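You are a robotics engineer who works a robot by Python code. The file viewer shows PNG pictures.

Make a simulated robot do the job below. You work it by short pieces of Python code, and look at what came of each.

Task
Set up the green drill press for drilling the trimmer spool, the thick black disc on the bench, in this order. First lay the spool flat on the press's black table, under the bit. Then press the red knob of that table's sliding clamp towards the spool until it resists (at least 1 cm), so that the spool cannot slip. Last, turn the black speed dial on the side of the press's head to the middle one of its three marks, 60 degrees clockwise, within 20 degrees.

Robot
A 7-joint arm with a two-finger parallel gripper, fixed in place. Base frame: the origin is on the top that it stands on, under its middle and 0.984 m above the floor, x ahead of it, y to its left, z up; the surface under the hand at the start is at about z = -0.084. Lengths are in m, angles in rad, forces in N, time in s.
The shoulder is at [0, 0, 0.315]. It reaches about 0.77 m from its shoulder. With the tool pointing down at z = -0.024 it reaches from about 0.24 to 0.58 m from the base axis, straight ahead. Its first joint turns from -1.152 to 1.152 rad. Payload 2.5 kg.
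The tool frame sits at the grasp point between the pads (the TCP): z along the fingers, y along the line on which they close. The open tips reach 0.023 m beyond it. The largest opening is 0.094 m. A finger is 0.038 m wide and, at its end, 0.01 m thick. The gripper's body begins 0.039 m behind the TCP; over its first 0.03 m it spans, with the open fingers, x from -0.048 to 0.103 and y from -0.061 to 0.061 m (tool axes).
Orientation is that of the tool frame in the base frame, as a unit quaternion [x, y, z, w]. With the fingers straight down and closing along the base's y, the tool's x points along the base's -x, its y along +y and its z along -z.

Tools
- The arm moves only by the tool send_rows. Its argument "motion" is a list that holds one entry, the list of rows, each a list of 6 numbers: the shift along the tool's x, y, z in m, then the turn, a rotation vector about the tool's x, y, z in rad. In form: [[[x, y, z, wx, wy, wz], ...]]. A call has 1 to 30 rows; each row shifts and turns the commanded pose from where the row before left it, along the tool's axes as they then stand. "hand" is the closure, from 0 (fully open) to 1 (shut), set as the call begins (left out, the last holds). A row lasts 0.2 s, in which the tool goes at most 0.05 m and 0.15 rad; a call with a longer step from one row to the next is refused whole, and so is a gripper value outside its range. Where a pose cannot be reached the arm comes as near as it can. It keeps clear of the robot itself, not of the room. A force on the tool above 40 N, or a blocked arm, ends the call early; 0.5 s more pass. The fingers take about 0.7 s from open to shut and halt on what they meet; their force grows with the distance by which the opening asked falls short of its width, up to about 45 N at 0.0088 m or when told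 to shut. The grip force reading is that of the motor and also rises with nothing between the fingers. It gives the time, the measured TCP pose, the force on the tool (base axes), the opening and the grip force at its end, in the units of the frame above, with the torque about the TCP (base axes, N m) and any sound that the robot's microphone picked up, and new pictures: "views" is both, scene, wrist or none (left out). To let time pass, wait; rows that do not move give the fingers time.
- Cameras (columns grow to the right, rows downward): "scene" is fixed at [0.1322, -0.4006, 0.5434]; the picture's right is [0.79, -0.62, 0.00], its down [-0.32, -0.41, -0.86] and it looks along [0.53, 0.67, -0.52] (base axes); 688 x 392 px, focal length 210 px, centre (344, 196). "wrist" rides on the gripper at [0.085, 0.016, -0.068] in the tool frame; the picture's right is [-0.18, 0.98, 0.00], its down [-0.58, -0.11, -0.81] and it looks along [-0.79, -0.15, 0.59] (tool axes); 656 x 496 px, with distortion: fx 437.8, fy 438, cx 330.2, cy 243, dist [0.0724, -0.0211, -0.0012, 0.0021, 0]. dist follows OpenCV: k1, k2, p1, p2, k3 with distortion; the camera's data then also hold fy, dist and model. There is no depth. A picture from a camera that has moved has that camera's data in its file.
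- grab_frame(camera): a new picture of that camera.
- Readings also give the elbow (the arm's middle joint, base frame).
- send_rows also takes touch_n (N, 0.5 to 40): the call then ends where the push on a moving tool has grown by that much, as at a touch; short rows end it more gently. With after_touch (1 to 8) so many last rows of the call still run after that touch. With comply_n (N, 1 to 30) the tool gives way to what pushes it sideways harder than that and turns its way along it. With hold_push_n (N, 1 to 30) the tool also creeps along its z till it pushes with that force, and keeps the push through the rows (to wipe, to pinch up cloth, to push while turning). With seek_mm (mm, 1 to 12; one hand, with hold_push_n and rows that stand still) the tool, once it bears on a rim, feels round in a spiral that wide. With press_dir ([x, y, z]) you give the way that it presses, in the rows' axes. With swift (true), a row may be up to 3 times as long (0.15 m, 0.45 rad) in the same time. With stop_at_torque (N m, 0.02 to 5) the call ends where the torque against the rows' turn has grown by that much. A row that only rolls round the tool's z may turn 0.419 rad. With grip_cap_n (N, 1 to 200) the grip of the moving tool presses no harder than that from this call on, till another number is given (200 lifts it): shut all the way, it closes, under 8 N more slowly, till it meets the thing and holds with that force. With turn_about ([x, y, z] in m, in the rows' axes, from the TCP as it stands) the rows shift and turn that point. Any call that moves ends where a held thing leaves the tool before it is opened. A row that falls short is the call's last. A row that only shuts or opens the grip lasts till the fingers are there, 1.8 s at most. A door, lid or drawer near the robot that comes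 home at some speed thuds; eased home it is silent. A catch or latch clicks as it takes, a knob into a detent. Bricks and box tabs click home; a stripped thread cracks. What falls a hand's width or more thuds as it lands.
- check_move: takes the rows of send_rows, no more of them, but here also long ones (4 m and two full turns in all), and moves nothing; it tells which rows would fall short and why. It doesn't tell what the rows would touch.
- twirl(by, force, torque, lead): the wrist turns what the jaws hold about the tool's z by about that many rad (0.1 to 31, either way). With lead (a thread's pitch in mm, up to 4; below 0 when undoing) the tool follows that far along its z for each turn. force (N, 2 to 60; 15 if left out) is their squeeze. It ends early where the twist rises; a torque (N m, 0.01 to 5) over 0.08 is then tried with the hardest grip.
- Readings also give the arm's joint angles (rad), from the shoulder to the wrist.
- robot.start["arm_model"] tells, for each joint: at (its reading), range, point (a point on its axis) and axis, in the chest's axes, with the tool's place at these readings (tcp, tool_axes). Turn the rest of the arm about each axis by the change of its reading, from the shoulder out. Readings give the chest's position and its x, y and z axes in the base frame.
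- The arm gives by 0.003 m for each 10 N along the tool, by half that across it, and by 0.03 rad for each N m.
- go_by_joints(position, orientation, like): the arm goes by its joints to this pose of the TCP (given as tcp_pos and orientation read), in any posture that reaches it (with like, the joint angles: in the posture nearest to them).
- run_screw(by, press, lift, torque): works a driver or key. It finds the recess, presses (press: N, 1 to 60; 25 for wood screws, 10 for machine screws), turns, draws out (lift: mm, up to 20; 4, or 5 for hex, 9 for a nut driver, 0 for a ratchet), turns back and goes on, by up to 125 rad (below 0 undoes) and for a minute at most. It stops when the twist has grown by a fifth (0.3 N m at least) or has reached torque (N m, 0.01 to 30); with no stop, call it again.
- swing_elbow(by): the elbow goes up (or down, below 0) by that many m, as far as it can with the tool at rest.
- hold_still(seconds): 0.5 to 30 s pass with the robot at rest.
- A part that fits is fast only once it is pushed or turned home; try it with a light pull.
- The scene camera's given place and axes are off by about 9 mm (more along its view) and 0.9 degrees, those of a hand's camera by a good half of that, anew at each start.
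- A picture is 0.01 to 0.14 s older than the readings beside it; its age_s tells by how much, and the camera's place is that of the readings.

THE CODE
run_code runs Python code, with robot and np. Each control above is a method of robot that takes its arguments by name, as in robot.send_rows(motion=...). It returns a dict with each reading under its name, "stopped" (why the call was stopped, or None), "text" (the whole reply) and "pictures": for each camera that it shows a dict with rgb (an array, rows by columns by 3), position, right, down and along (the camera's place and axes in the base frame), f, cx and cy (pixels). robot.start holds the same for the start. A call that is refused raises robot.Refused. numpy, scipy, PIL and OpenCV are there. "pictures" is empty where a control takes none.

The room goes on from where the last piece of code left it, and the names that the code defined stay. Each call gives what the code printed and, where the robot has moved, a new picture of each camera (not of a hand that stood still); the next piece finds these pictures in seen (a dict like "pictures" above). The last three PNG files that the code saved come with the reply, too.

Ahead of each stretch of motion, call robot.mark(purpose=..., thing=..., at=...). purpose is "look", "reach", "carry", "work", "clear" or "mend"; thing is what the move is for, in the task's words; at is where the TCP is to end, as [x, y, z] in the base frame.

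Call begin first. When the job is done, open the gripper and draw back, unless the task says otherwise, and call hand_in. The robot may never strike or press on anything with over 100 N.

Request:
begin()

```text
The code runs in /workdir/runs/start0.
time: 0.0
tcp_pos: [0.2624, 0.0939, 0.5832]
orientation: [0.001, 1.0, 0.001, 0.0]
force: [0.6, -1.5, -0.2]
torque: [-0.01, 0.03, 0.02]
grip_width: 0.0942
gripper_force: 0.0
joint angles: [-0.318, -0.059, 0.026, 1.248, 0.002, 1.953, 0.344]
elbow: [0.0094, 0.0023, 0.6161]
chest position: [-0.0003, 0.0002, 0.3147]
chest axes: [[1.0, -0.0004, 0.0], [0.0004, 1.0, 0.0], [0.0, 0.0, 1.0]]
at 0 s; pictures: scene, wrist
```

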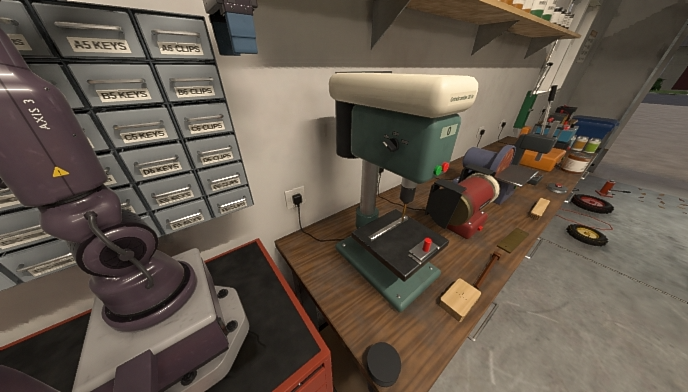

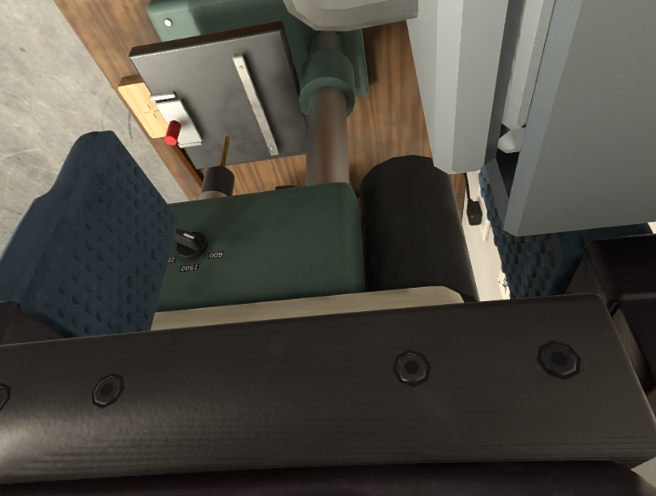

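```python
import numpy as np, cv2
from PIL import Image
s=robot.start
for k,v in s.items():
    if k!='pictures': print(k, v)
for c,p in s['pictures'].items():
    print(c,{k:v for k,v in p.items() if k!='rgb'})
def crop(p,box,sc,name):
    im=Image.fromarray(np.asarray(p['rgb']).astype('uint8')).crop(box)
    im=im.resize((im.width*sc,im.height*sc),Image.BICUBIC); im.save(name)
P0=s['pictures']
crop(P0['scene'],(300,60,520,392),4,'a.png')
crop(P0['wrist'],(100,0,400,300),4,'b.png')
```

```text
stopped None
text time: 0.0
tcp_pos: [0.2624, 0.0939, 0.5832]
orientation: [0.001, 1.0, 0.001, 0.0]
force: [0.6, -1.5, -0.2]
torque: [-0.01, 0.03, 0.02]
grip_width: 0.0942
gripper_force: 0.0
joint angles: [-0.318, -0.059, 0.026, 1.248, 0.002, 1.953, 0.344]
elbow: [0.0094, 0.0023, 0.6161]
chest position: [-0.0003, 0.0002, 0.3147]
chest axes: [[1.0, -0.0004, 0.0], [0.0004, 1.0, 0.0], [0.0, 0.0, 1.0]]
time 0.0
tcp_pos [0.2624, 0.0939, 0.5832]
orientation [0.001, 1.0, 0.001, 0.0]
force [0.6, -1.5, -0.2]
torque [-0.01, 0.03, 0.02]
grip_width 0.0942
gripper_force 0.0
joint angles [-0.318, -0.059, 0.026, 1.248, 0.002, 1.953, 0.344]
elbow [0.0094, 0.0023, 0.6161]
chest position [-0.0003, 0.0002, 0.3147]
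chest axes [[1.0, -0.0004, 0.0], [0.0004, 1.0, 0.0], [0.0, 0.0, 1.0]]
arm_model {'at': [-0.31713, -0.05882, 0.02635, 1.24826, 0.00157, 1.95215, 0.34453], 'range': [[-1.11701, 1.11701], [-1.46608, 2.05949], [-2.56563, 2.56563], [0.03491, 2.56563], [-2.86234, 2.86234], [-2.00713, 2.00713], [-3.00197, 3.00197]], 'point': [[0.0, 0.0, -0.115], [0.0, 0.0, 0.0], [-0.005, -0.0017, 0.0899], [0.0089, 0.0037, 0.3011], [0.0832, 0.0304, 0.3622], [0.2615, 0.0942, 0.4382], [0.2615, 0.0942, 0.3742]], 'axis': [[0.0, 0.0, -1.0], [-0.3119, 0.9501, 0.0], [-0.0559, -0.0184, 0.9983], [-0.3368, 0.9416, -0.0016], [0.8737, 0.3131, 0.3722], [-0.3373, 0.9414, -0.0001], [0.0, -0.0001, -1.0]], 'slides': [False, False, False, False, False, False, False], 'tcp': [0.2615, 0.0942, 0.2672], 'tool_axes': [[-1.0, 0.0003, 0.0], [0.0003, 1.0, -0.0001], [0.0, -0.0001, -1.0]]}
scene {'position': array([ 0.1322, -0.4006,  0.5434]), 'right': array([ 0.7866, -0.6175,  0.    ]), 'down': array([-0.3182, -0.4054, -0.857 ]), 'along': array([ 0.5292,  0.6741, -0.5153]), 'f': 210.2, 'cx': 344.0, 'cy': 196.0, 'age_s': 0.028}
wrist {'position': array([0.176 , 0.1114, 0.6501]), 'right': array([ 1.847e-01,  9.828e-01, -7.000e-04]), 'down': array([ 0.5806, -0.1086,  0.8069]), 'along': array([ 0.7929, -0.1495, -0.5907]), 'f': 437.8, 'cx': 330.2, 'cy': 243.0, 'fy': 438.0, 'dist': array([ 0.0724, -0.0211, -0.0012,  0.0021,  0.    ]), 'model': 'radial', 'age_s': 0.051}
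at 0 s; pictures: a.png, b.png
```

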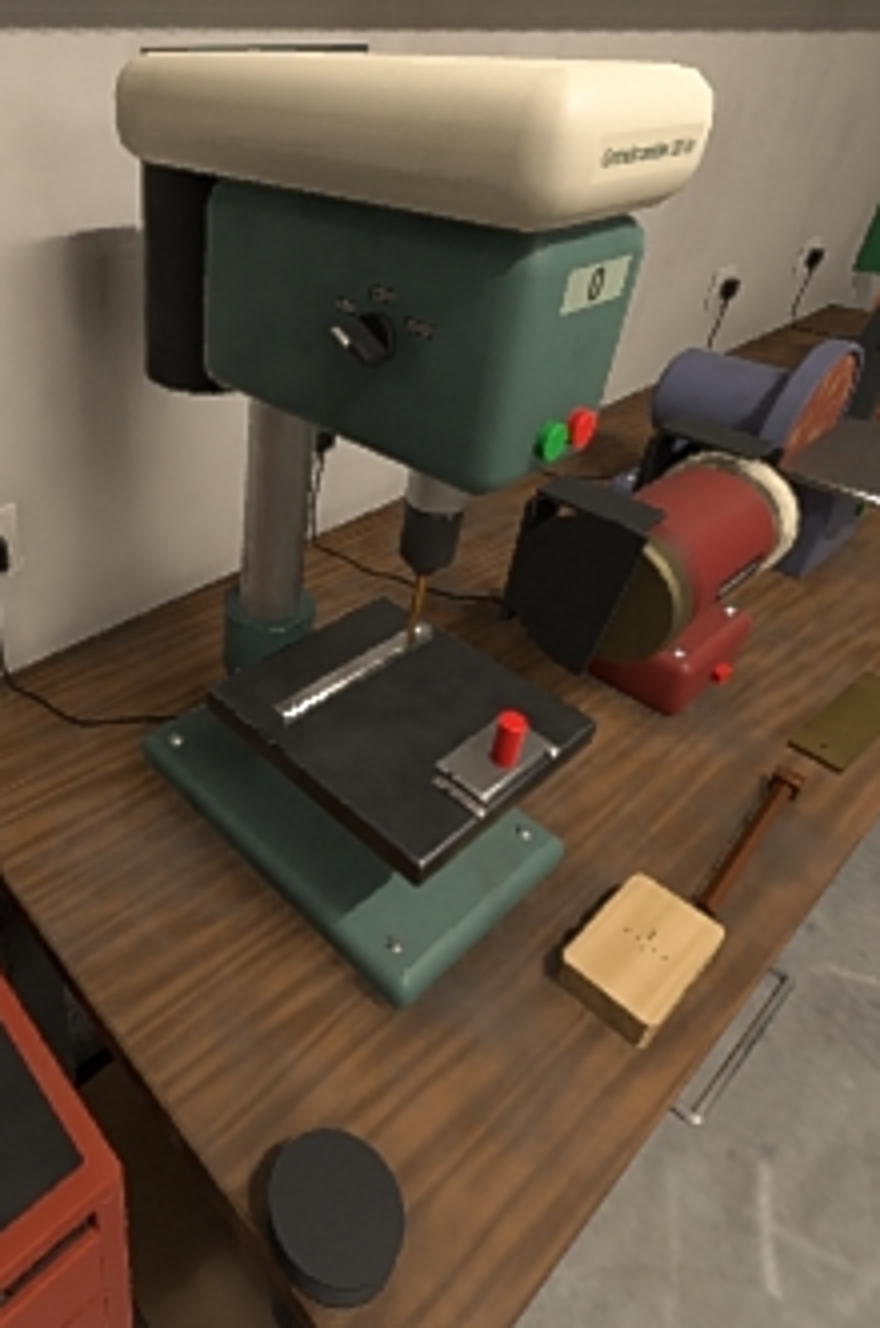

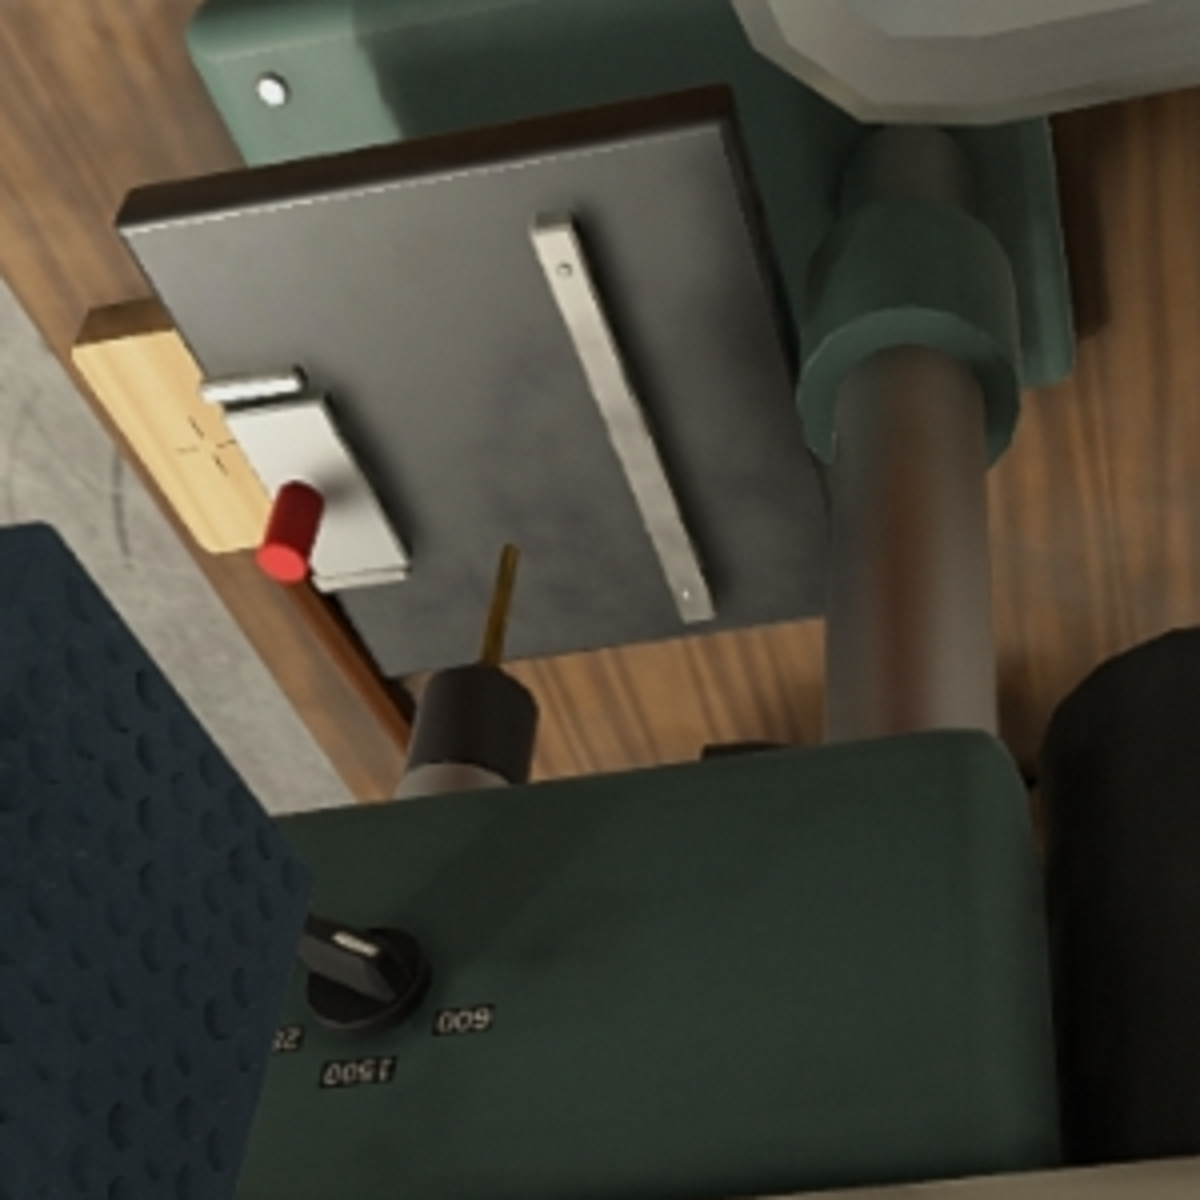

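```python
def ray(p,uv):
    u,v=uv
    if 'dist' in p:
        K=np.array([[p['f'],0,p['cx']],[0,p['fy'],p['cy']],[0,0,1]])
        x,y=cv2.undistortPoints(np.array([[[u,v]]],float),K,np.array(p['dist'])).ravel()
    else:
        x=(u-p['cx'])/p['f'];y=(v-p['cy'])/p['f']
    d=np.array(p['along'])+x*np.array(p['right'])+y*np.array(p['down'])
    return np.array(p['position']),d/np.linalg.norm(d)
def proj(p,X):
    X=np.atleast_2d(X)-np.array(p['position'])
    c=np.stack([X@np.array(p['right']),X@np.array(p['down']),X@np.array(p['along'])],1)
    if 'dist' in p:
        K=np.array([[p['f'],0,p['cx']],[0,p['fy'],p['cy']],[0,0,1]])
        return cv2.projectPoints(c,np.zeros(3),np.zeros(3),K,np.array(p['dist']))[0].reshape(-1,2)
    return np.stack([c[:,0]/c[:,2]*p['f']+p['cx'],c[:,1]/c[:,2]*p['f']+p['cy']],1)
def tri(*obs):
    A=np.zeros((3,3));b=np.zeros(3);rs=[ray(p,uv) for p,uv in obs]
    for o,d in rs:
        M=np.eye(3)-np.outer(d,d);A+=M;b+=M@o
    X=np.linalg.solve(A,b)
    return X,[float(np.linalg.norm(np.cross(X-o,d))) for o,d in rs]
def onz(p,uv,z):
    o,d=ray(p,uv);return o+d*(z-o[2])/d[2]
np.set_printoptions(precision=4,suppress=True)
S,W=P0['scene'],P0['wrist']
F={'t--':((404.5,276.5),(130,57.5)),'t-+':((352.5,233),(281.2,30.5)),'t+-':((449,240),(197,170)),'knob':((427.8,240.5),(171,140.5)),'bit':((403.2,220),(227.8,136.8)),'bolt':((398.5,296.2),(167.8,22.5)),
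'f-':((370.5,238),(238,57)),'f+':((406.5,217),(274.5,154)),'1500':((395.5,133.5),(189.3,268)),'600':((386,136),(216,255)),'blk':((460.5,317),(118.5,87))}
for k,(a,b) in F.items(): print(k,*tri((S,a),(W,b)))
for z in (-0.084,-0.06,-0.05):
    print(z,[onz(S,uv,z) for uv in [(384,362),(367,360),(401,365),(382,342),(385,382),(385,386)]])
crop(S,(350,325,420,392),12,'a.png')
crop(S,(340,180,460,290),8,'b.png')
crop(S,(370,120,420,165),16,'c.png')
```

```text
t-- [ 0.4642 -0.2189  0.0939] [0.004733269277941816, 0.004733269277941874]
t-+ [ 0.4677 -0.009   0.0903] [0.006581648062410056, 0.006581648062409984]
t+- [ 0.6739 -0.2203  0.0963] [0.005756151179000336, 0.005756151179000369]
knob [ 0.5698 -0.2045  0.1427] [0.00575453417269855, 0.005754534172698712]
bit [ 0.5719 -0.1152  0.1549] [0.008731543343290134, 0.008731543343290132]
bolt [ 0.4849 -0.2021 -0.0277] [0.005865617988816649, 0.0058656179888167586]
f- [ 0.4845 -0.0726  0.1046] [0.006904341744622248, 0.0069043417446222775]
f+ [ 0.656  -0.074   0.1048] [0.006526146090652895, 0.006526146090652981]
1500 [ 0.5146 -0.0961  0.416 ] [0.005400450297476723, 0.0054004502974768385]
600 [ 0.5137 -0.0696  0.4047] [0.005772764694613092, 0.00577276469461297]
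blk [ 0.5746 -0.3438 -0.0332] [0.0037032199193669977, 0.0037032199193671013]
-0.084 [array([ 0.3572, -0.2762, -0.084 ]), array([ 0.3267, -0.2468, -0.084 ]), array([ 0.3857, -0.3065, -0.084 ]), array([ 0.3866, -0.2419, -0.084 ]), array([ 0.3298, -0.3046, -0.084 ]), array([ 0.3243, -0.3095, -0.084 ])]
-0.06 [array([ 0.3486, -0.2809, -0.06  ]), array([ 0.3192, -0.2527, -0.06  ]), array([ 0.376 , -0.3101, -0.06  ]), array([ 0.3769, -0.248 , -0.06  ]), array([ 0.3222, -0.3083, -0.06  ]), array([ 0.317, -0.313, -0.06 ])]
-0.05 [array([ 0.345 , -0.2829, -0.05  ]), array([ 0.3161, -0.2551, -0.05  ]), array([ 0.372 , -0.3116, -0.05  ]), array([ 0.3729, -0.2505, -0.05  ]), array([ 0.3191, -0.3098, -0.05  ]), array([ 0.3139, -0.3145, -0.05  ])]
at 0 s; pictures: a.png, b.png, c.png
```

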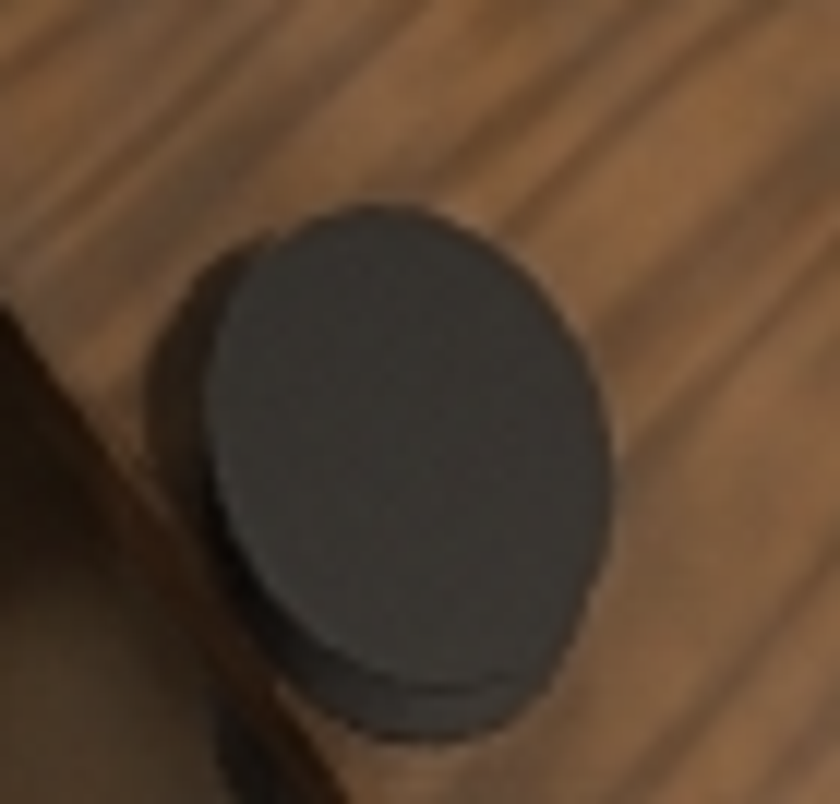

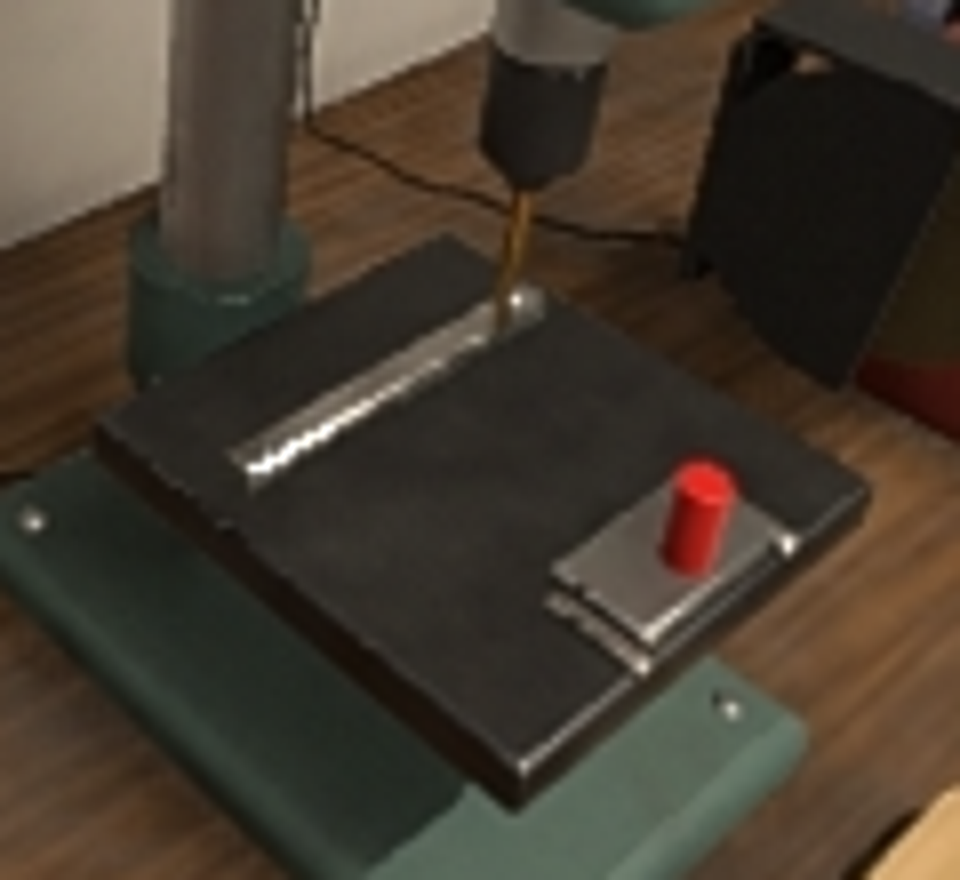

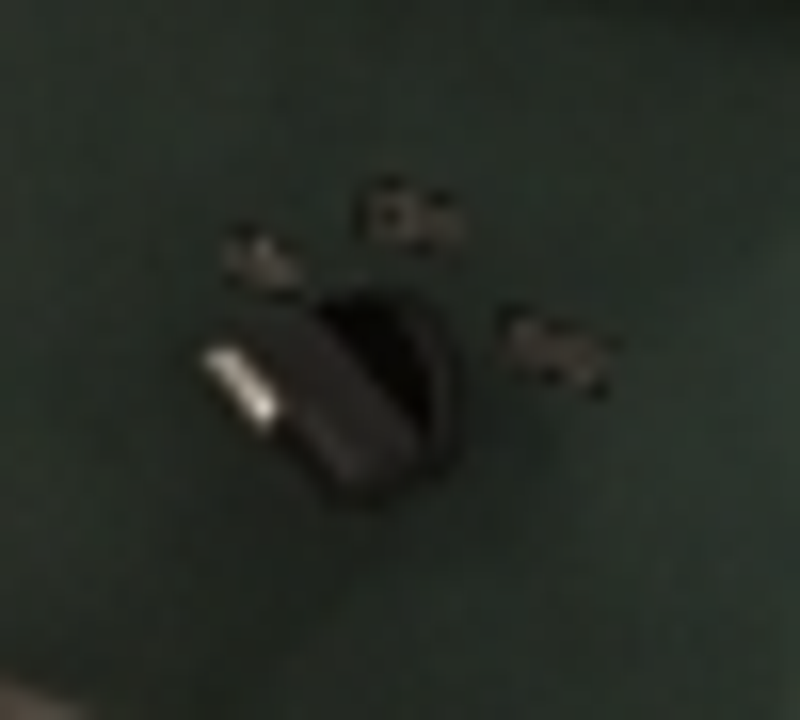

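```python
crop(S,(130,0,290,120),7,'a.png')
crop(W,(280,0,656,330),3,'b.png')
crop(S,(0,0,688,392),2,'c.png')
def ony(p,uv,y):
    o,d=ray(p,uv);return o+d*(y-o[1])/d[1]
def onx(p,uv,x):
    o,d=ray(p,uv);return o+d*(x-o[0])/d[0]
for z in (-0.084,-0.06): print('bench back corner',onz(S,(276,241),z), 'cart', onz(S,(260,239),z),onz(S,(330,350),z))
for y in (0.10,0.12,0.14,0.16): print(y,ony(S,(254,204),y),ony(S,(206,15),y),ony(S,(160,236),y))
print(proj(S,[[0.2624,0.0939-0.047,0.5832-0.023],[0.2624,0.0939+0.047,0.5832-0.023],[0.176,0.111,0.65]]))
print([m for m in dir(robot) if not m.startswith('_')])
```

```text
bench back corner [ 0.3177  0.3061 -0.084 ] cart [ 0.2683  0.3606 -0.084 ] [ 0.2659 -0.1711 -0.084 ]
bench back corner [ 0.3106  0.2791 -0.06  ] cart [ 0.2631  0.3315 -0.06  ] [ 0.2608 -0.1799 -0.06  ]
0.1 [0.23   0.1    0.2463] [0.2327 0.1    0.6214] [0.0354 0.1    0.2448]
0.12 [0.2339 0.12   0.2344] [0.2367 0.12   0.6245] [0.0316 0.12   0.2329]
0.14 [0.2378 0.14   0.2225] [0.2407 0.14   0.6277] [0.0277 0.14   0.221 ]
0.16 [0.2417 0.16   0.2106] [0.2447 0.16   0.6308] [0.0238 0.16   0.2091]
[[242.9868  58.205 ]
 [229.3477  59.9009]
 [155.0522 -13.917 ]]
['Refused', 'start']
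at 0 s; pictures: a.png, b.png, c.png
```

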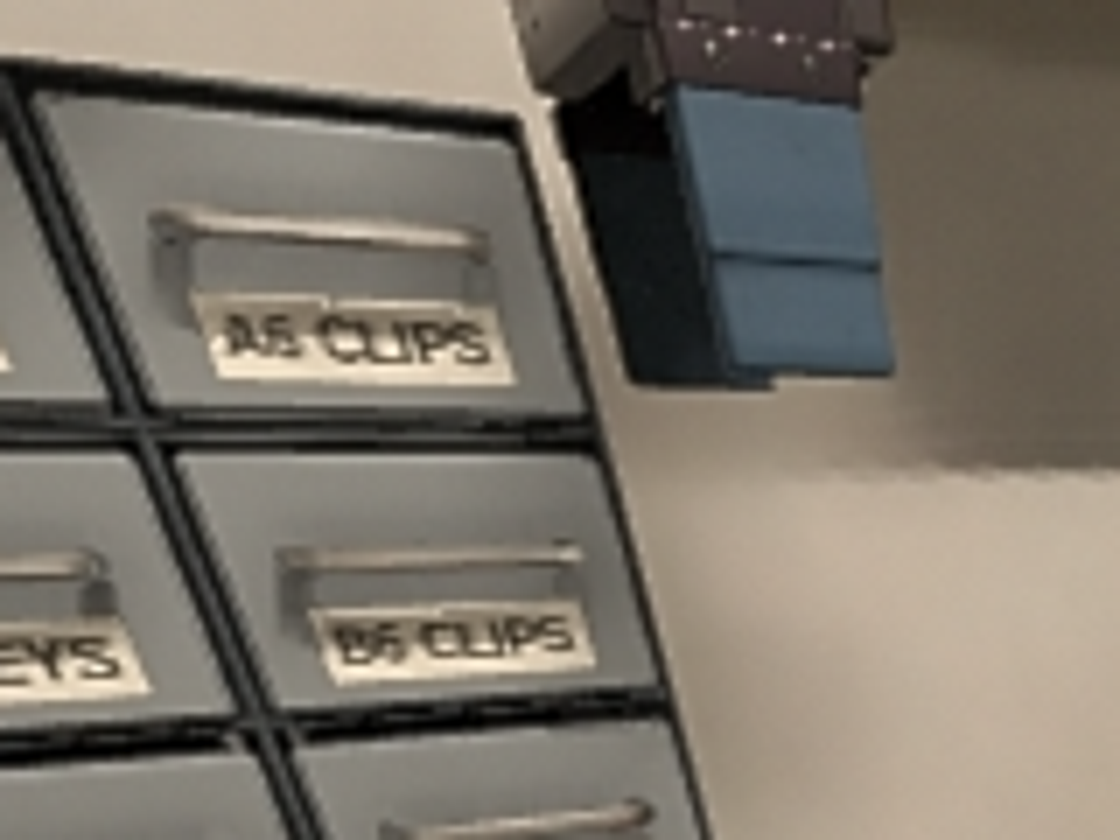

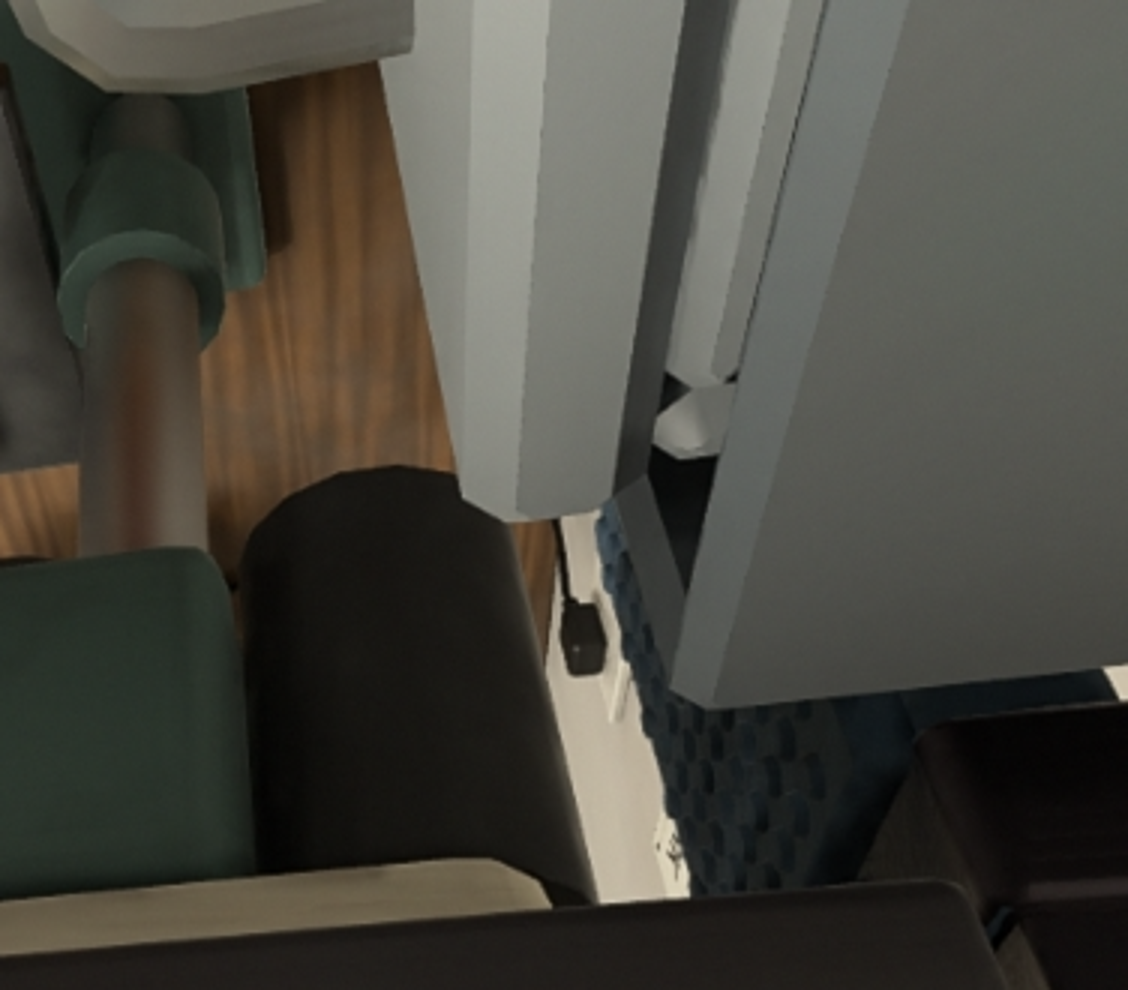

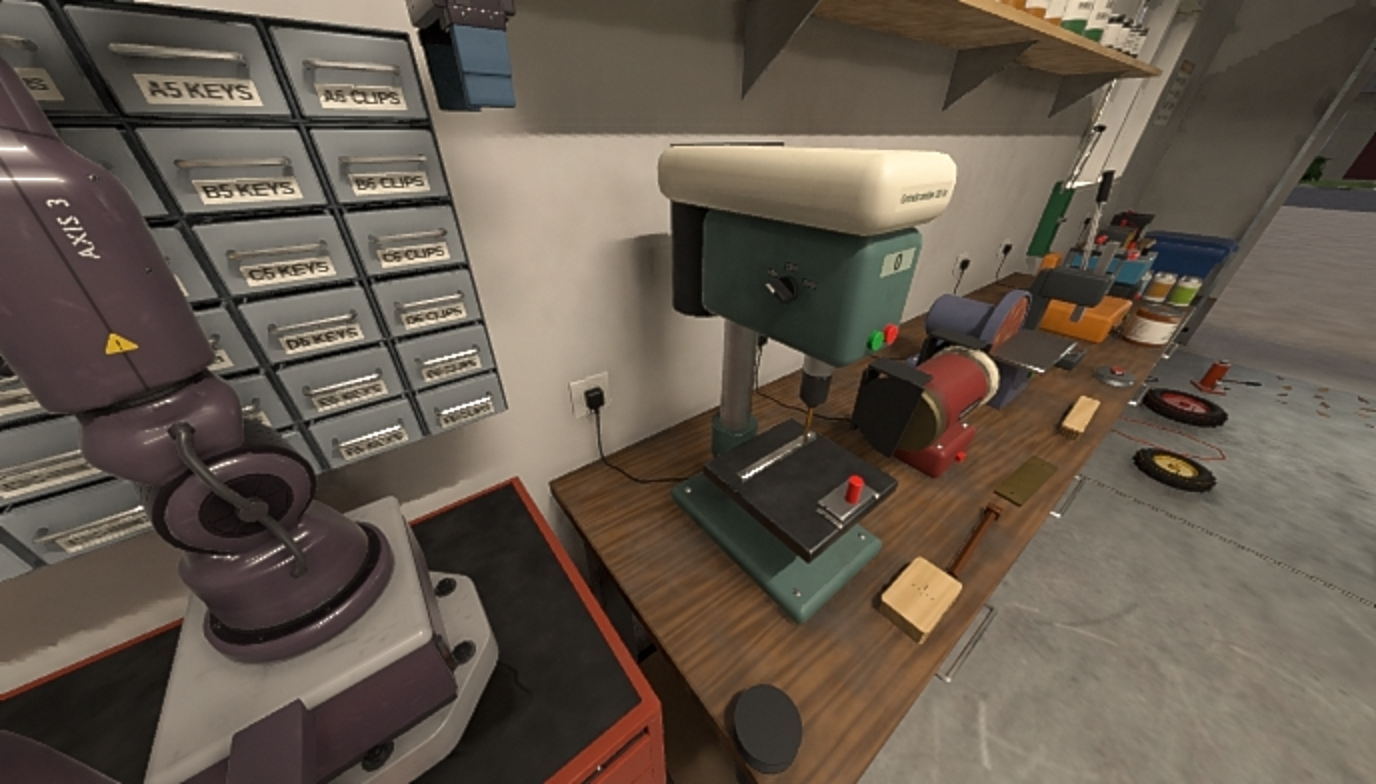

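```python
from scipy.spatial.transform import Rotation as Rot, Slerp
last=dict(robot.start)
def cur():
    return np.array(last['tcp_pos'],float),Rot.from_quat(last['orientation'])
def ori(theta,az=0,roll=0):
    # theta: degrees below horizontal, az: heading, roll about tool z
    R0=Rot.from_matrix(np.array([[-1,0,0],[0,1,0],[0,0,-1]],float))
    return Rot.from_euler('z',az,degrees=True)*Rot.from_euler('y',-(90-theta),degrees=True)*R0*Rot.from_euler('z',roll,degrees=True)
def rows_from(poses,start=None):
    p,R=start or cur(); rows=[]
    for q,Q in poses:
        rows.append([*map(float,R.inv().apply(q-p)),*map(float,(R.inv()*Q).as_rotvec())]); p,R=q,Q
    return rows
def path(wps,v=0.04,w=0.12,start=None,smooth=0.03,ease=True):
    p,R=start or cur()
    ps=[p]+[np.array(a,float) for a,b in wps]; Rs=[R]+[b for a,b in wps]
    c=[max(np.linalg.norm(ps[i+1]-ps[i])/v,(Rs[i].inv()*Rs[i+1]).magnitude()/w,1e-4) for i in range(len(wps))]
    T=np.r_[0,np.cumsum(c)]; sl=Slerp(T,Rot.concatenate(Rs)); ps=np.array(ps)
    n=max(1,int(np.ceil(T[-1])))
    while True:
        wt=np.ones(n)
        if ease and n>=4: wt[0]=0.45;wt[1]=0.85;wt[-2]=0.7;wt[-1]=0.3
        if wt.sum()>=T[-1]: break
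        n+=1
    ts=np.minimum(np.cumsum(wt)/wt.sum()*T[-1],T[-1])
    return [(np.array([np.interp(t,T,ps[:,k]) for k in range(3)]),sl(t)) for t in ts]
def go(wps,v=0.04,w=0.12,tail=0,**kw):
    global last
    rows=rows_from(path(wps,v,w))+[[0.0]*6]*tail
    r=robot.send_rows(motion=[rows],**kw); last=r; print(len(rows),'rows |',r['text']); return r
def chk(wps):
    print(robot.check_move(motion=[rows_from([(np.array(a,float),b) for a,b in wps])])['text'])
t=[0.295,-0.095,0.32]
chk([(t,ori(90))])
robot.mark(purpose='reach',thing='trimmer spool',at=[0.345,-0.283,-0.045])
r=go([(t,ori(90))],v=0.045)
```

```text
every row is in reach
9 rows | time: 2.3
tcp_pos: [0.2947, -0.0953, 0.3184]
orientation: [0.001, 1.0, 0.001, -0.001]
force: [-0.2, -0.2, -0.6]
torque: [0.0, -0.03, 0.01]
grip_width: 0.0942
gripper_force: 0.2
joint angles: [-0.035, 0.03, -0.356, 2.061, 0.012, 1.054, -0.328]
elbow: [0.0347, -0.0076, 0.6149]
joints allow a turn about the tool's z of: [3.316, -2.618]
chest position: [-0.0003, 0.0002, 0.3147]
chest axes: [[1.0, 0.0, 0.0], [0.0, 1.0, 0.0], [0.0, 0.0, 1.0]]
at 2 s; pictures: scene, wrist
```

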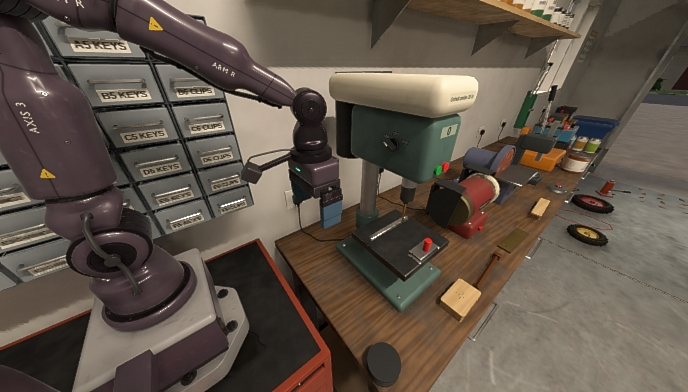

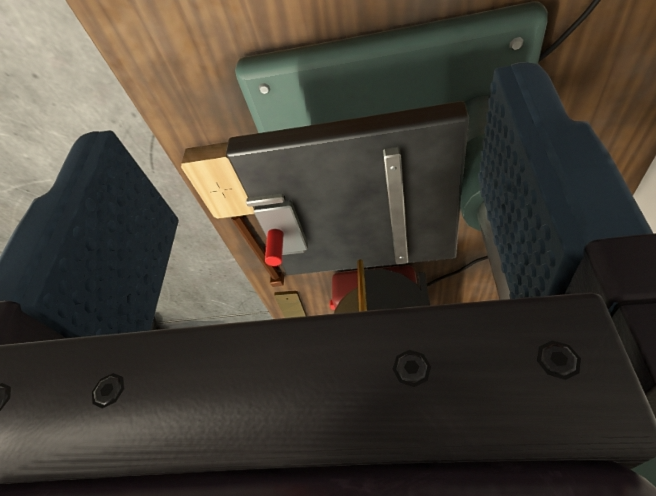

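```python
P1=dict(seen); S1,W1=P1['scene'],P1['wrist']; pose1=cur()
from PIL import ImageDraw
def over(p,box,sc,name,pts=(),lines=()):
    im=Image.fromarray(np.asarray(p['rgb']).astype('uint8')).crop(box)
    im=im.resize((im.width*sc,im.height*sc),Image.BICUBIC); d=ImageDraw.Draw(im)
    f=lambda X:(proj(p,np.array(X,float))-np.array(box[:2]))*sc
    for X in pts:
        u,v=f(X)[0]; d.ellipse([u-3,v-3,u+3,v+3],outline='yellow')
    for L in lines:
        d.line([tuple(a) for a in f(L)],fill='cyan')
    im.save(name)
p,R=pose1
T=lambda *a:p+R.apply(a)
bx=[[T(-.048,-.061,z),T(.103,-.061,z),T(.103,.061,z),T(-.048,.061,z),T(-.048,-.061,z)] for z in(-.039,-.069)]
over(S1,(230,80,360,240),7,'a.png',[T(0,0,0),T(.085,.016,-.068),T(.019,-.057,.023),T(-.019,-.057,.023),T(0,0,-.171)],bx)
crop(W1,(220,90,480,320),5,'b.png')
crop(W1,(220,0,560,130),4,'c.png')
```

```text
at 2 s; pictures: a.png, b.png, c.png
```

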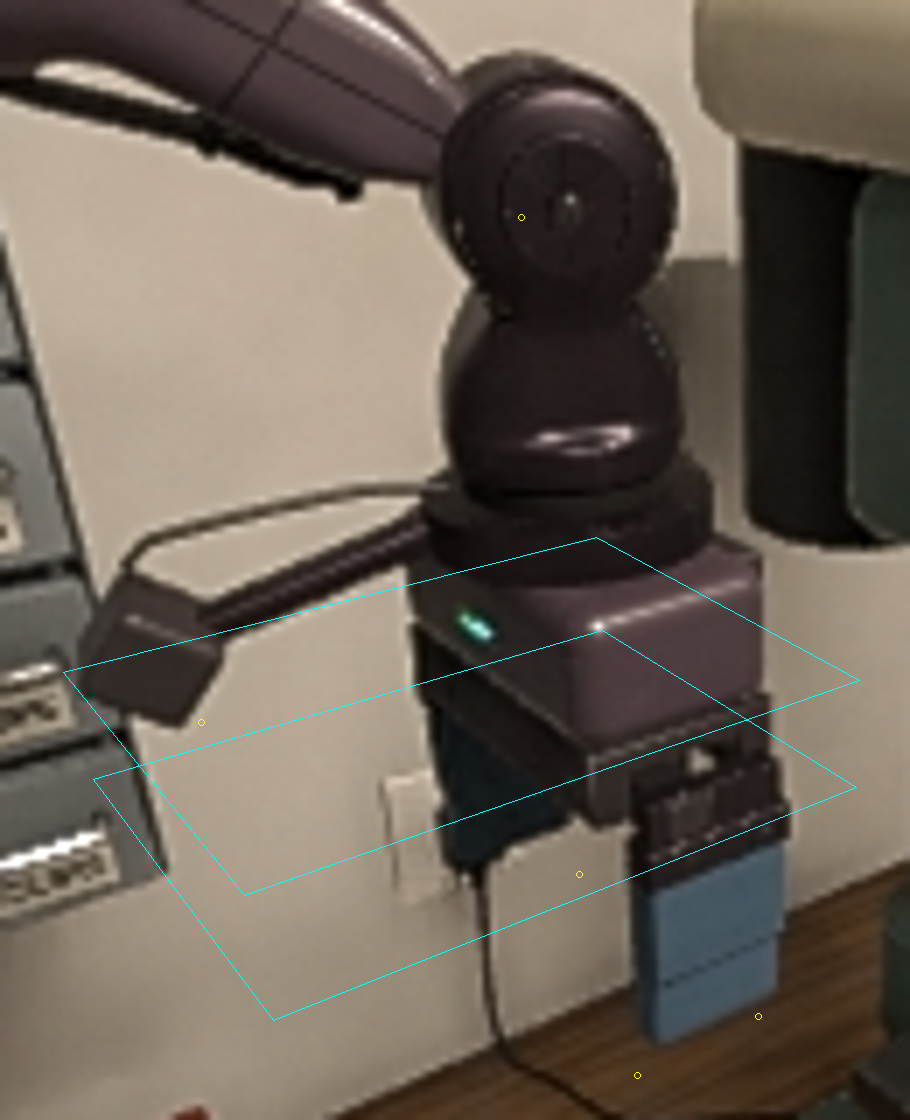

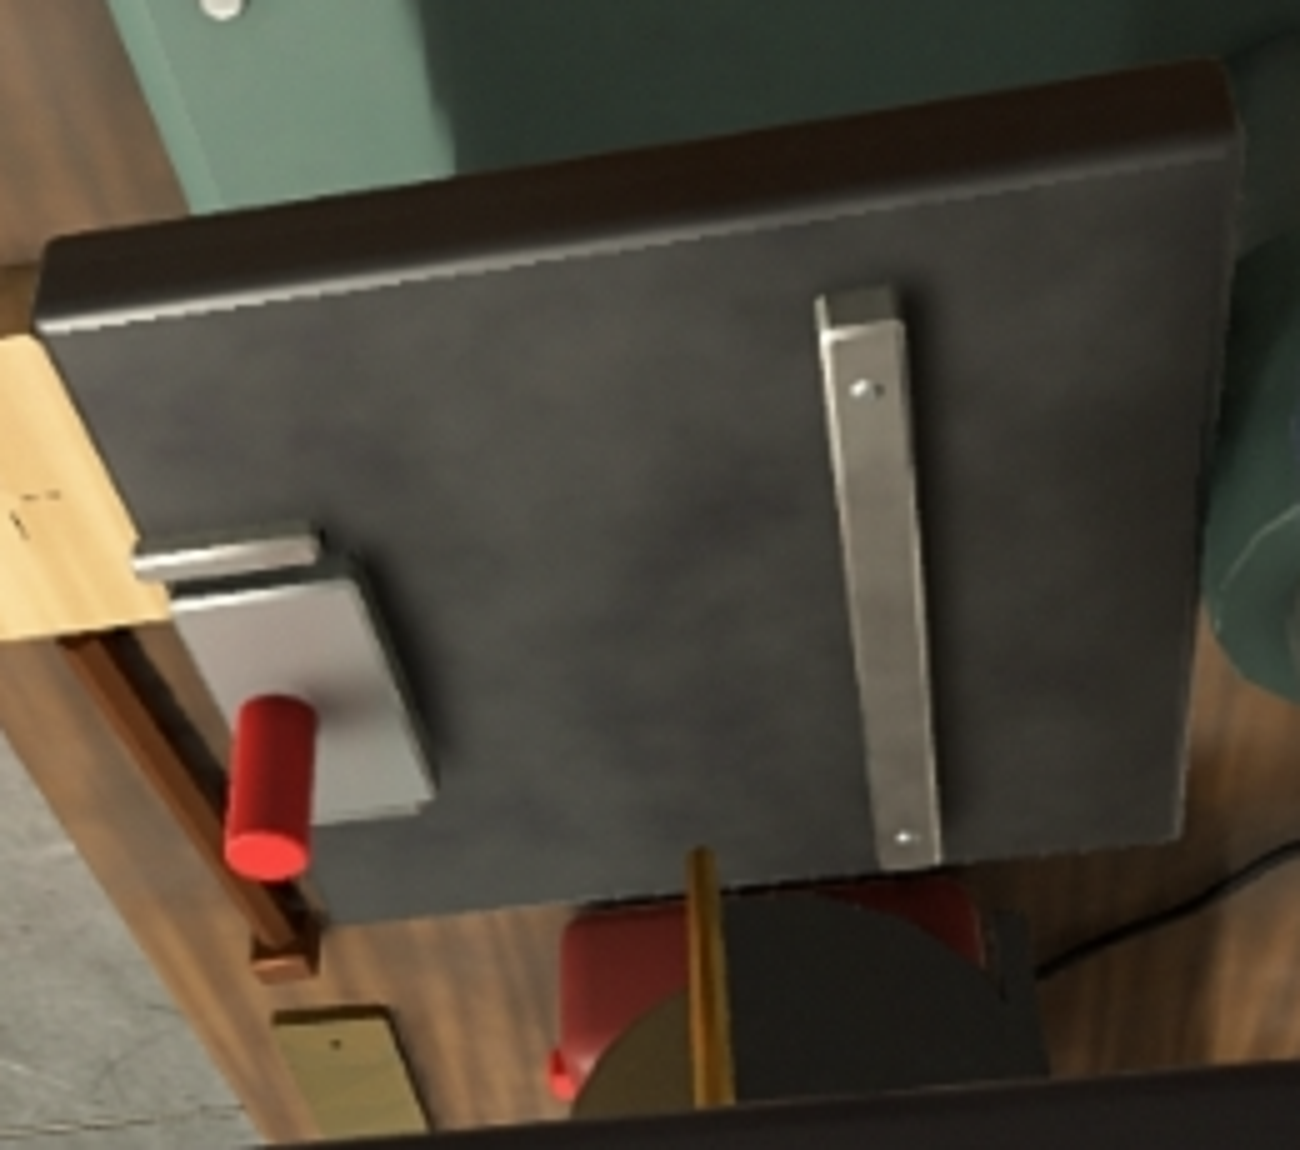

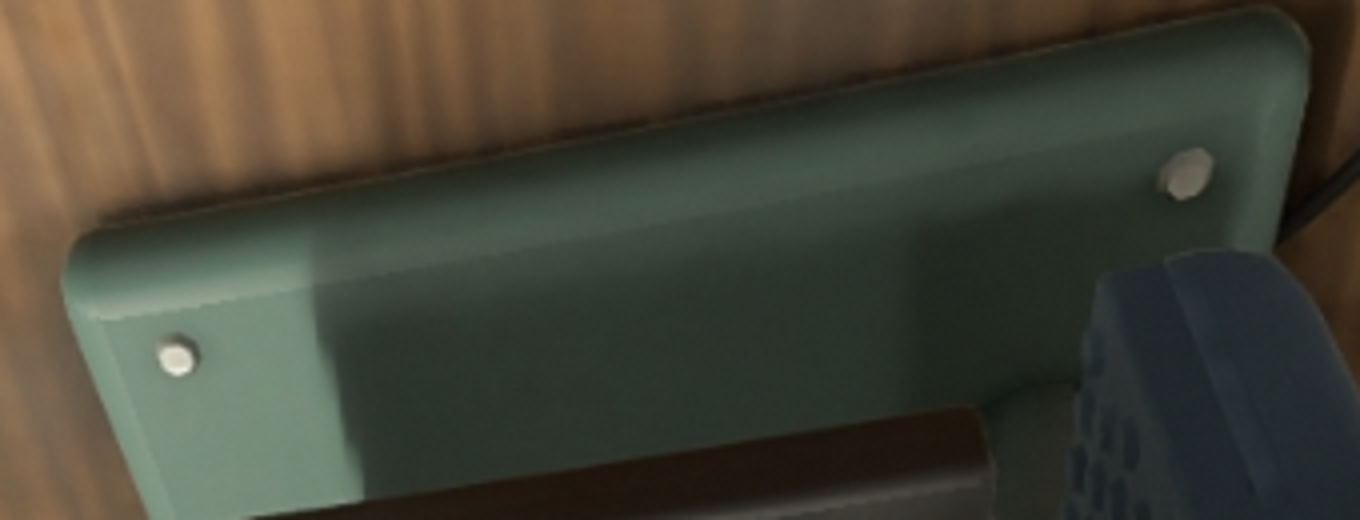

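```python
from scipy.optimize import least_squares
cc=lambda off,sc:(lambda u,v:(off[0]+u/sc,off[1]+v/sc))
a=cc((220,90),5);b=cc((100,0),4);c=cc((340,180),8)
VIEW={'S':S,'W0':W,'W1':W1}
OBS={
't--':{'W1':a(38,326),'W0':b(117,228),'S':c(522,770)},
't-+':{'W1':a(1240,143),'W0':b(733,120),'S':c(97,425)},
't+-':{'W1':a(326,925),'W0':b(388,680),'S':c(872,485)},
't++':{'W1':a(1180,838),'S':c(447,232)},
'knob':{'W1':a(266,855),'W0':b(284,562),'S':c(706,481)},
'bit':{'W1':a(700,852),'W0':b(511,548),'S':c(502,330)},
's1':{'W1':a(866,389),'W0':b(565,268)},
's2':{'W1':a(907,836),'W0':b(688,594)},
'c--':{'W1':a(172,600),'W0':b(225,412),'S':c(648,640)},
'c-+':{'W1':a(352,577),'W0':b(325,398),'S':c(553,572)},
'c++':{'W1':a(435,797),'W0':b(410,568)},
'f--':{'W1':a(824,333),'W0':b(531,232)},
'f-+':{'W1':a(902,320),'W0':b(573,223)},
'f+-':{'W1':a(882,870),'W0':b(686,622)},
'f++':{'W1':a(942,865),'W0':b(715,618)},
'bolt':{'W1':(264,89.5),'W0':b(271,90),'S':c(729,708)},
'bolt2':{'W1':(517.5,43.2),'S':c(32,519)},
'1500':{'S':(370+412/16,120+217/16),'W0':b(357,1072)},
'600':{'S':(370+262/16,120+260/16),'W0':b(464,1020)},
}
p0=np.array(robot.start['tcp_pos']);R0=Rot.from_quat(robot.start['orientation'])
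d=cc((230,80),7);e=cc((130,0),7)
KNOWN=[('S',T(.017,-.057,.023),d(660,1043),1.2),('S',T(-.017,-.057,.023),d(775,992),1.2),
('S',p0+R0.apply([.017,-.057,.023]),e(738,372),1.2),('S',p0+R0.apply([-.017,-.057,.023]),e(892,375),1.2),('S',p0+R0.apply([.017,.05,.023]),e(635,385),1.5)]
LEVEL=[['t--','t-+','t+-','t++'],['f--','f-+','f+-','f++'],['s1','s2'],['c--','c-+','c++'],['bolt','bolt2']]
def corr(p,e):
    M=np.stack([p['right'],p['down'],p['along']],1); M2=M@Rot.from_rotvec(e[3:]).as_matrix()
    q=dict(p);q['position']=np.array(p['position'])+M@e[:3];q['right'],q['down'],q['along']=M2.T;return q
def BA():
    global ES,EW,X
    ks=list(OBS);x0=np.r_[np.zeros(12),np.concatenate([tri(*[(VIEW[v],uv) for v,uv in OBS[k].items()])[0] for k in ks])]
    def res(x):
        V={n:corr(p,x[:6] if n[0]=='S' else x[6:12]) for n,p in VIEW.items()}
        Xs={k:x[12+3*i:15+3*i] for i,k in enumerate(ks)}
        r=[x[:3]/[.006,.006,.009],x[3:6]/.01,x[6:9]/.0035,x[9:12]/.006]
        for k in ks:
            for v,uv in OBS[k].items(): r.append((proj(V[v],Xs[k])[0]-uv)/0.7)
        for v,Y,uv,sg in KNOWN: r.append((proj(V[v],Y)[0]-uv)/sg)
        for L in LEVEL:
            z=np.array([Xs[k][2] for k in L]);r.append((z-z.mean())/.0005)
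        return np.concatenate(r)
    o=least_squares(res,x0,loss='soft_l1',f_scale=2);ES,EW=o.x[:6],o.x[6:12]
    sd=np.sqrt(np.diag(np.linalg.inv(o.jac.T@o.jac)))
    X={k:o.x[12+3*i:15+3*i] for i,k in enumerate(ks)}
    print('cost',o.cost,len(o.fun),ES,EW)
    for i,k in enumerate(ks): print(k,X[k],sd[12+3*i:15+3*i])
BA()
Sc=corr(S,ES)
g=cc((350,325),12)
rim=[g(*q) for q in [(385,203),(280,240),(225,320),(206,410),(230,520),(300,625),(420,692),(520,675),(590,590),(613,480),(585,360),(500,250)]]
low=[g(*q) for q in [(300,700),(360,732),(425,745),(490,733),(540,700)]]
def circ(P):
    P=np.array(P)[:,:2];A=np.c_[2*P,np.ones(len(P))];s=np.linalg.lstsq(A,(P**2).sum(1),rcond=None)[0];r=np.sqrt(s[2]+s[0]**2+s[1]**2);return s[:2],r,np.std(np.linalg.norm(P-s[:2],axis=1))
for z in(-.064,-.059,-.054,-.049,-.044):
    cn,rr,sd=circ([onz(Sc,q,z) for q in rim]);print(z,cn,rr,sd,[round(np.linalg.norm(onz(Sc,q,-.084)[:2]-cn),4) for q in low])
print('cart',onz(Sc,(330,350),0),onz(Sc,(260,239),0),onz(Sc,(277,392),0))
```

```text
cost 172.58157056866955 129 [-0.0043  0.0031 -0.0002 -0.0098 -0.0004 -0.    ] [ 0.0006 -0.0008  0.0018 -0.007   0.0098  0.0003]
t-- [ 0.474  -0.2194  0.0787] [0.0036 0.0028 0.003 ]
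t-+ [ 0.4733 -0.0033  0.0783] [0.0034 0.0032 0.003 ]
t+- [ 0.6898 -0.2207  0.0785] [0.0049 0.0034 0.003 ]
t++ [ 0.6889 -0.002   0.0785] [0.0054 0.004  0.003 ]
knob [ 0.5801 -0.2026  0.1299] [0.0041 0.003  0.0029]
bit [ 0.5805 -0.1116  0.1399] [0.0038 0.0032 0.0027]
s1 [ 0.505  -0.0695  0.0926] [0.0034 0.0031 0.0029]
s2 [ 0.6539 -0.069   0.0926] [0.0042 0.0035 0.0029]
c-- [ 0.5416 -0.2147  0.0897] [0.0039 0.0029 0.0029]
c-+ [ 0.5416 -0.176   0.0897] [0.0038 0.003  0.0028]
c++ [ 0.6223 -0.1771  0.0897] [0.0043 0.0032 0.0029]
f-- [ 0.4911 -0.0763  0.0912] [0.0033 0.003  0.0027]
f-+ [ 0.4907 -0.0621  0.0911] [0.0033 0.0031 0.0027]
f+- [ 0.67   -0.0753  0.0912] [0.0041 0.0036 0.0026]
f++ [ 0.6699 -0.0614  0.0913] [0.0041 0.0036 0.0027]
bolt [ 0.4948 -0.2006 -0.0429] [0.0047 0.0032 0.0056]
bolt2 [ 0.4915  0.0663 -0.0429] [0.0048 0.0041 0.0057]
1500 [ 0.5186 -0.0918  0.4103] [0.0029 0.0029 0.0021]
600 [ 0.518  -0.0654  0.3984] [0.0028 0.003  0.0022]
-0.064 [ 0.3418 -0.2829] 0.04049163485305729 0.00045054063009820536 [np.float64(0.0438), np.float64(0.0432), np.float64(0.0428), np.float64(0.0424), np.float64(0.042)]
-0.059 [ 0.34   -0.2839] 0.04015690552845009 0.0004468161778411303 [np.float64(0.0418), np.float64(0.0412), np.float64(0.0409), np.float64(0.0409), np.float64(0.0409)]
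-0.054 [ 0.3382 -0.2849] 0.03982217620384499 0.00044309172558404023 [np.float64(0.0398), np.float64(0.0392), np.float64(0.0391), np.float64(0.0393), np.float64(0.0398)]
-0.049 [ 0.3365 -0.2858] 0.0394874468792352 0.0004393672733269625 [np.float64(0.0379), np.float64(0.0371), np.float64(0.0372), np.float64(0.0379), np.float64(0.0388)]
-0.044 [ 0.3347 -0.2868] 0.03915271755462344 0.00043564282106988274 [np.float64(0.0359), np.float64(0.0351), np.float64(0.0354), np.float64(0.0365), np.float64(0.0379)]
cart [ 0.2392 -0.2063  0.    ] [0.2402 0.246  0.    ] [ 0.1168 -0.2012  0.    ]
at 2 s; pictures: none, as the robot has not moved
```

```python
def resid():
    V={n:corr(p,ES if n[0]=='S' else EW) for n,p in VIEW.items()}
    for k in OBS: print(k,{v:np.round(proj(V[v],X[k])[0]-uv,1).tolist() for v,uv in OBS[k].items()})
    for v,Y,uv,sg in KNOWN: print(proj(V[v],Y)[0]-uv)
resid()
for k in OBS:
    if 'W0' in OBS[k] and 'W1' in OBS[k]: print(k,*tri((W,OBS[k]['W0']),(W1,OBS[k]['W1'])))
print({k:v for k,v in W1.items() if k!='rgb'})
for (pp,RR),w in ((( p0,R0),W),(pose1,W1)):
    print(RR.inv().apply(w['position']-pp),RR.inv().apply(w['along']),RR.inv().apply(w['right']))
```

```text
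t-- {'W1': [-0.3, -0.7], 'W0': [0.7, 0.2], 'S': [1.1, -0.2]}
t-+ {'W1': [0.6, -0.2], 'W0': [-1.3, 0.4], 'S': [0.3, -0.8]}
t+- {'W1': [0.6, 0.0], 'W0': [-0.5, -0.6], 'S': [1.2, -0.3]}
t++ {'W1': [-0.1, 0.1], 'S': [-0.5, -0.2]}
knob {'W1': [-0.0, 0.1], 'W0': [0.0, -0.1], 'S': [0.1, 0.0]}
bit {'W1': [-0.2, 0.0], 'W0': [0.2, -0.0], 'S': [-0.1, -0.1]}
s1 {'W1': [0.1, 0.1], 'W0': [-0.2, -0.0]}
s2 {'W1': [-0.2, -0.0], 'W0': [0.3, -0.1]}
c-- {'W1': [-0.2, -0.3], 'W0': [0.1, 0.2], 'S': [0.1, -0.5]}
c-+ {'W1': [0.2, -0.1], 'W0': [-0.3, 0.0], 'S': [0.3, -0.3]}
c++ {'W1': [-0.3, 0.4], 'W0': [0.5, -0.5]}
f-- {'W1': [-0.1, 0.1], 'W0': [0.1, -0.2]}
f-+ {'W1': [0.3, 0.1], 'W0': [-0.5, 0.1]}
f+- {'W1': [0.0, -0.0], 'W0': [-0.1, 0.0]}
f++ {'W1': [-0.4, -0.1], 'W0': [0.6, -0.1]}
bolt {'W1': [-0.0, 0.4], 'W0': [0.1, 0.4], 'S': [-31.8, 26.2]}
bolt2 {'W1': [-0.0, 0.0], 'S': [-0.3, -0.1]}
1500 {'S': [-0.2, 0.3], 'W0': [-0.0, 0.2]}
600 {'S': [-0.2, 0.3], 'W0': [-0.0, 0.2]}
[0.2069 0.2026]
[-0.9198  0.1048]
[ 0.5962 -0.1413]
[-0.5296  0.1059]
[0.6427 0.2561]
t-- [ 0.458  -0.2166  0.0939] [0.00035860264061951573, 0.0003586026406193659]
t-+ [ 0.4671 -0.0074  0.0797] [0.0014718231584923008, 0.0014718231584923982]
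t+- [ 0.6808 -0.2259  0.0799] [0.00026267825025697136, 0.0002626782502569497]
knob [ 0.5682 -0.2048  0.135 ] [0.000640711258638576, 0.000640711258638498]
bit [ 0.5696 -0.1153  0.1442] [0.00032235468556130115, 0.00032235468556122737]
s1 [ 0.4956 -0.0734  0.0974] [0.00041415444464988025, 0.00041415444464992996]
s2 [ 0.6423 -0.0742  0.0965] [0.00025499508116343686, 0.0002549950811635318]
c-- [ 0.5269 -0.2146  0.0994] [0.00033755128119994723, 0.00033755128119993525]
c-+ [ 0.5297 -0.178   0.0963] [6.319386959852267e-05, 6.319386959844119e-05]
c++ [ 0.6099 -0.1804  0.095 ] [0.0011934035204600037, 0.0011934035204599336]
f-- [ 0.481  -0.0799  0.0974] [0.0001793903665098066, 0.0001793903665097356]
f-+ [ 0.4821 -0.066   0.0952] [0.0006722876468522842, 0.0006722876468523138]
f+- [ 0.6593 -0.0806  0.0939] [2.1952677855682043e-05, 2.195267785573899e-05]
f++ [ 0.6571 -0.0668  0.0961] [0.00047797418479505414, 0.0004779741847950379]
bolt [ 0.4792 -0.2005 -0.0284] [0.0003660839002151525, 0.0003660839002151688]
{'position': array([ 0.2113, -0.0785,  0.3858]), 'right': array([0.1826, 0.9832, 0.0003]), 'down': array([ 0.5813, -0.1082,  0.8065]), 'along': array([ 0.7929, -0.1471, -0.5912]), 'f': 437.8, 'cx': 330.2, 'cy': 243.0, 'fy': 438.0, 'dist': array([ 0.0724, -0.0211, -0.0012,  0.0021,  0.    ]), 'model': 'radial', 'age_s': 0.023}
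[ 0.0864  0.0175 -0.0669] [-0.7932 -0.1491  0.5904] [-0.1827  0.9832  0.0027]
[ 0.0836  0.0168 -0.0672] [-0.7944 -0.1467  0.5893] [-0.1806  0.9836  0.0013]
at 2 s; pictures: none, as the robot has not moved
```

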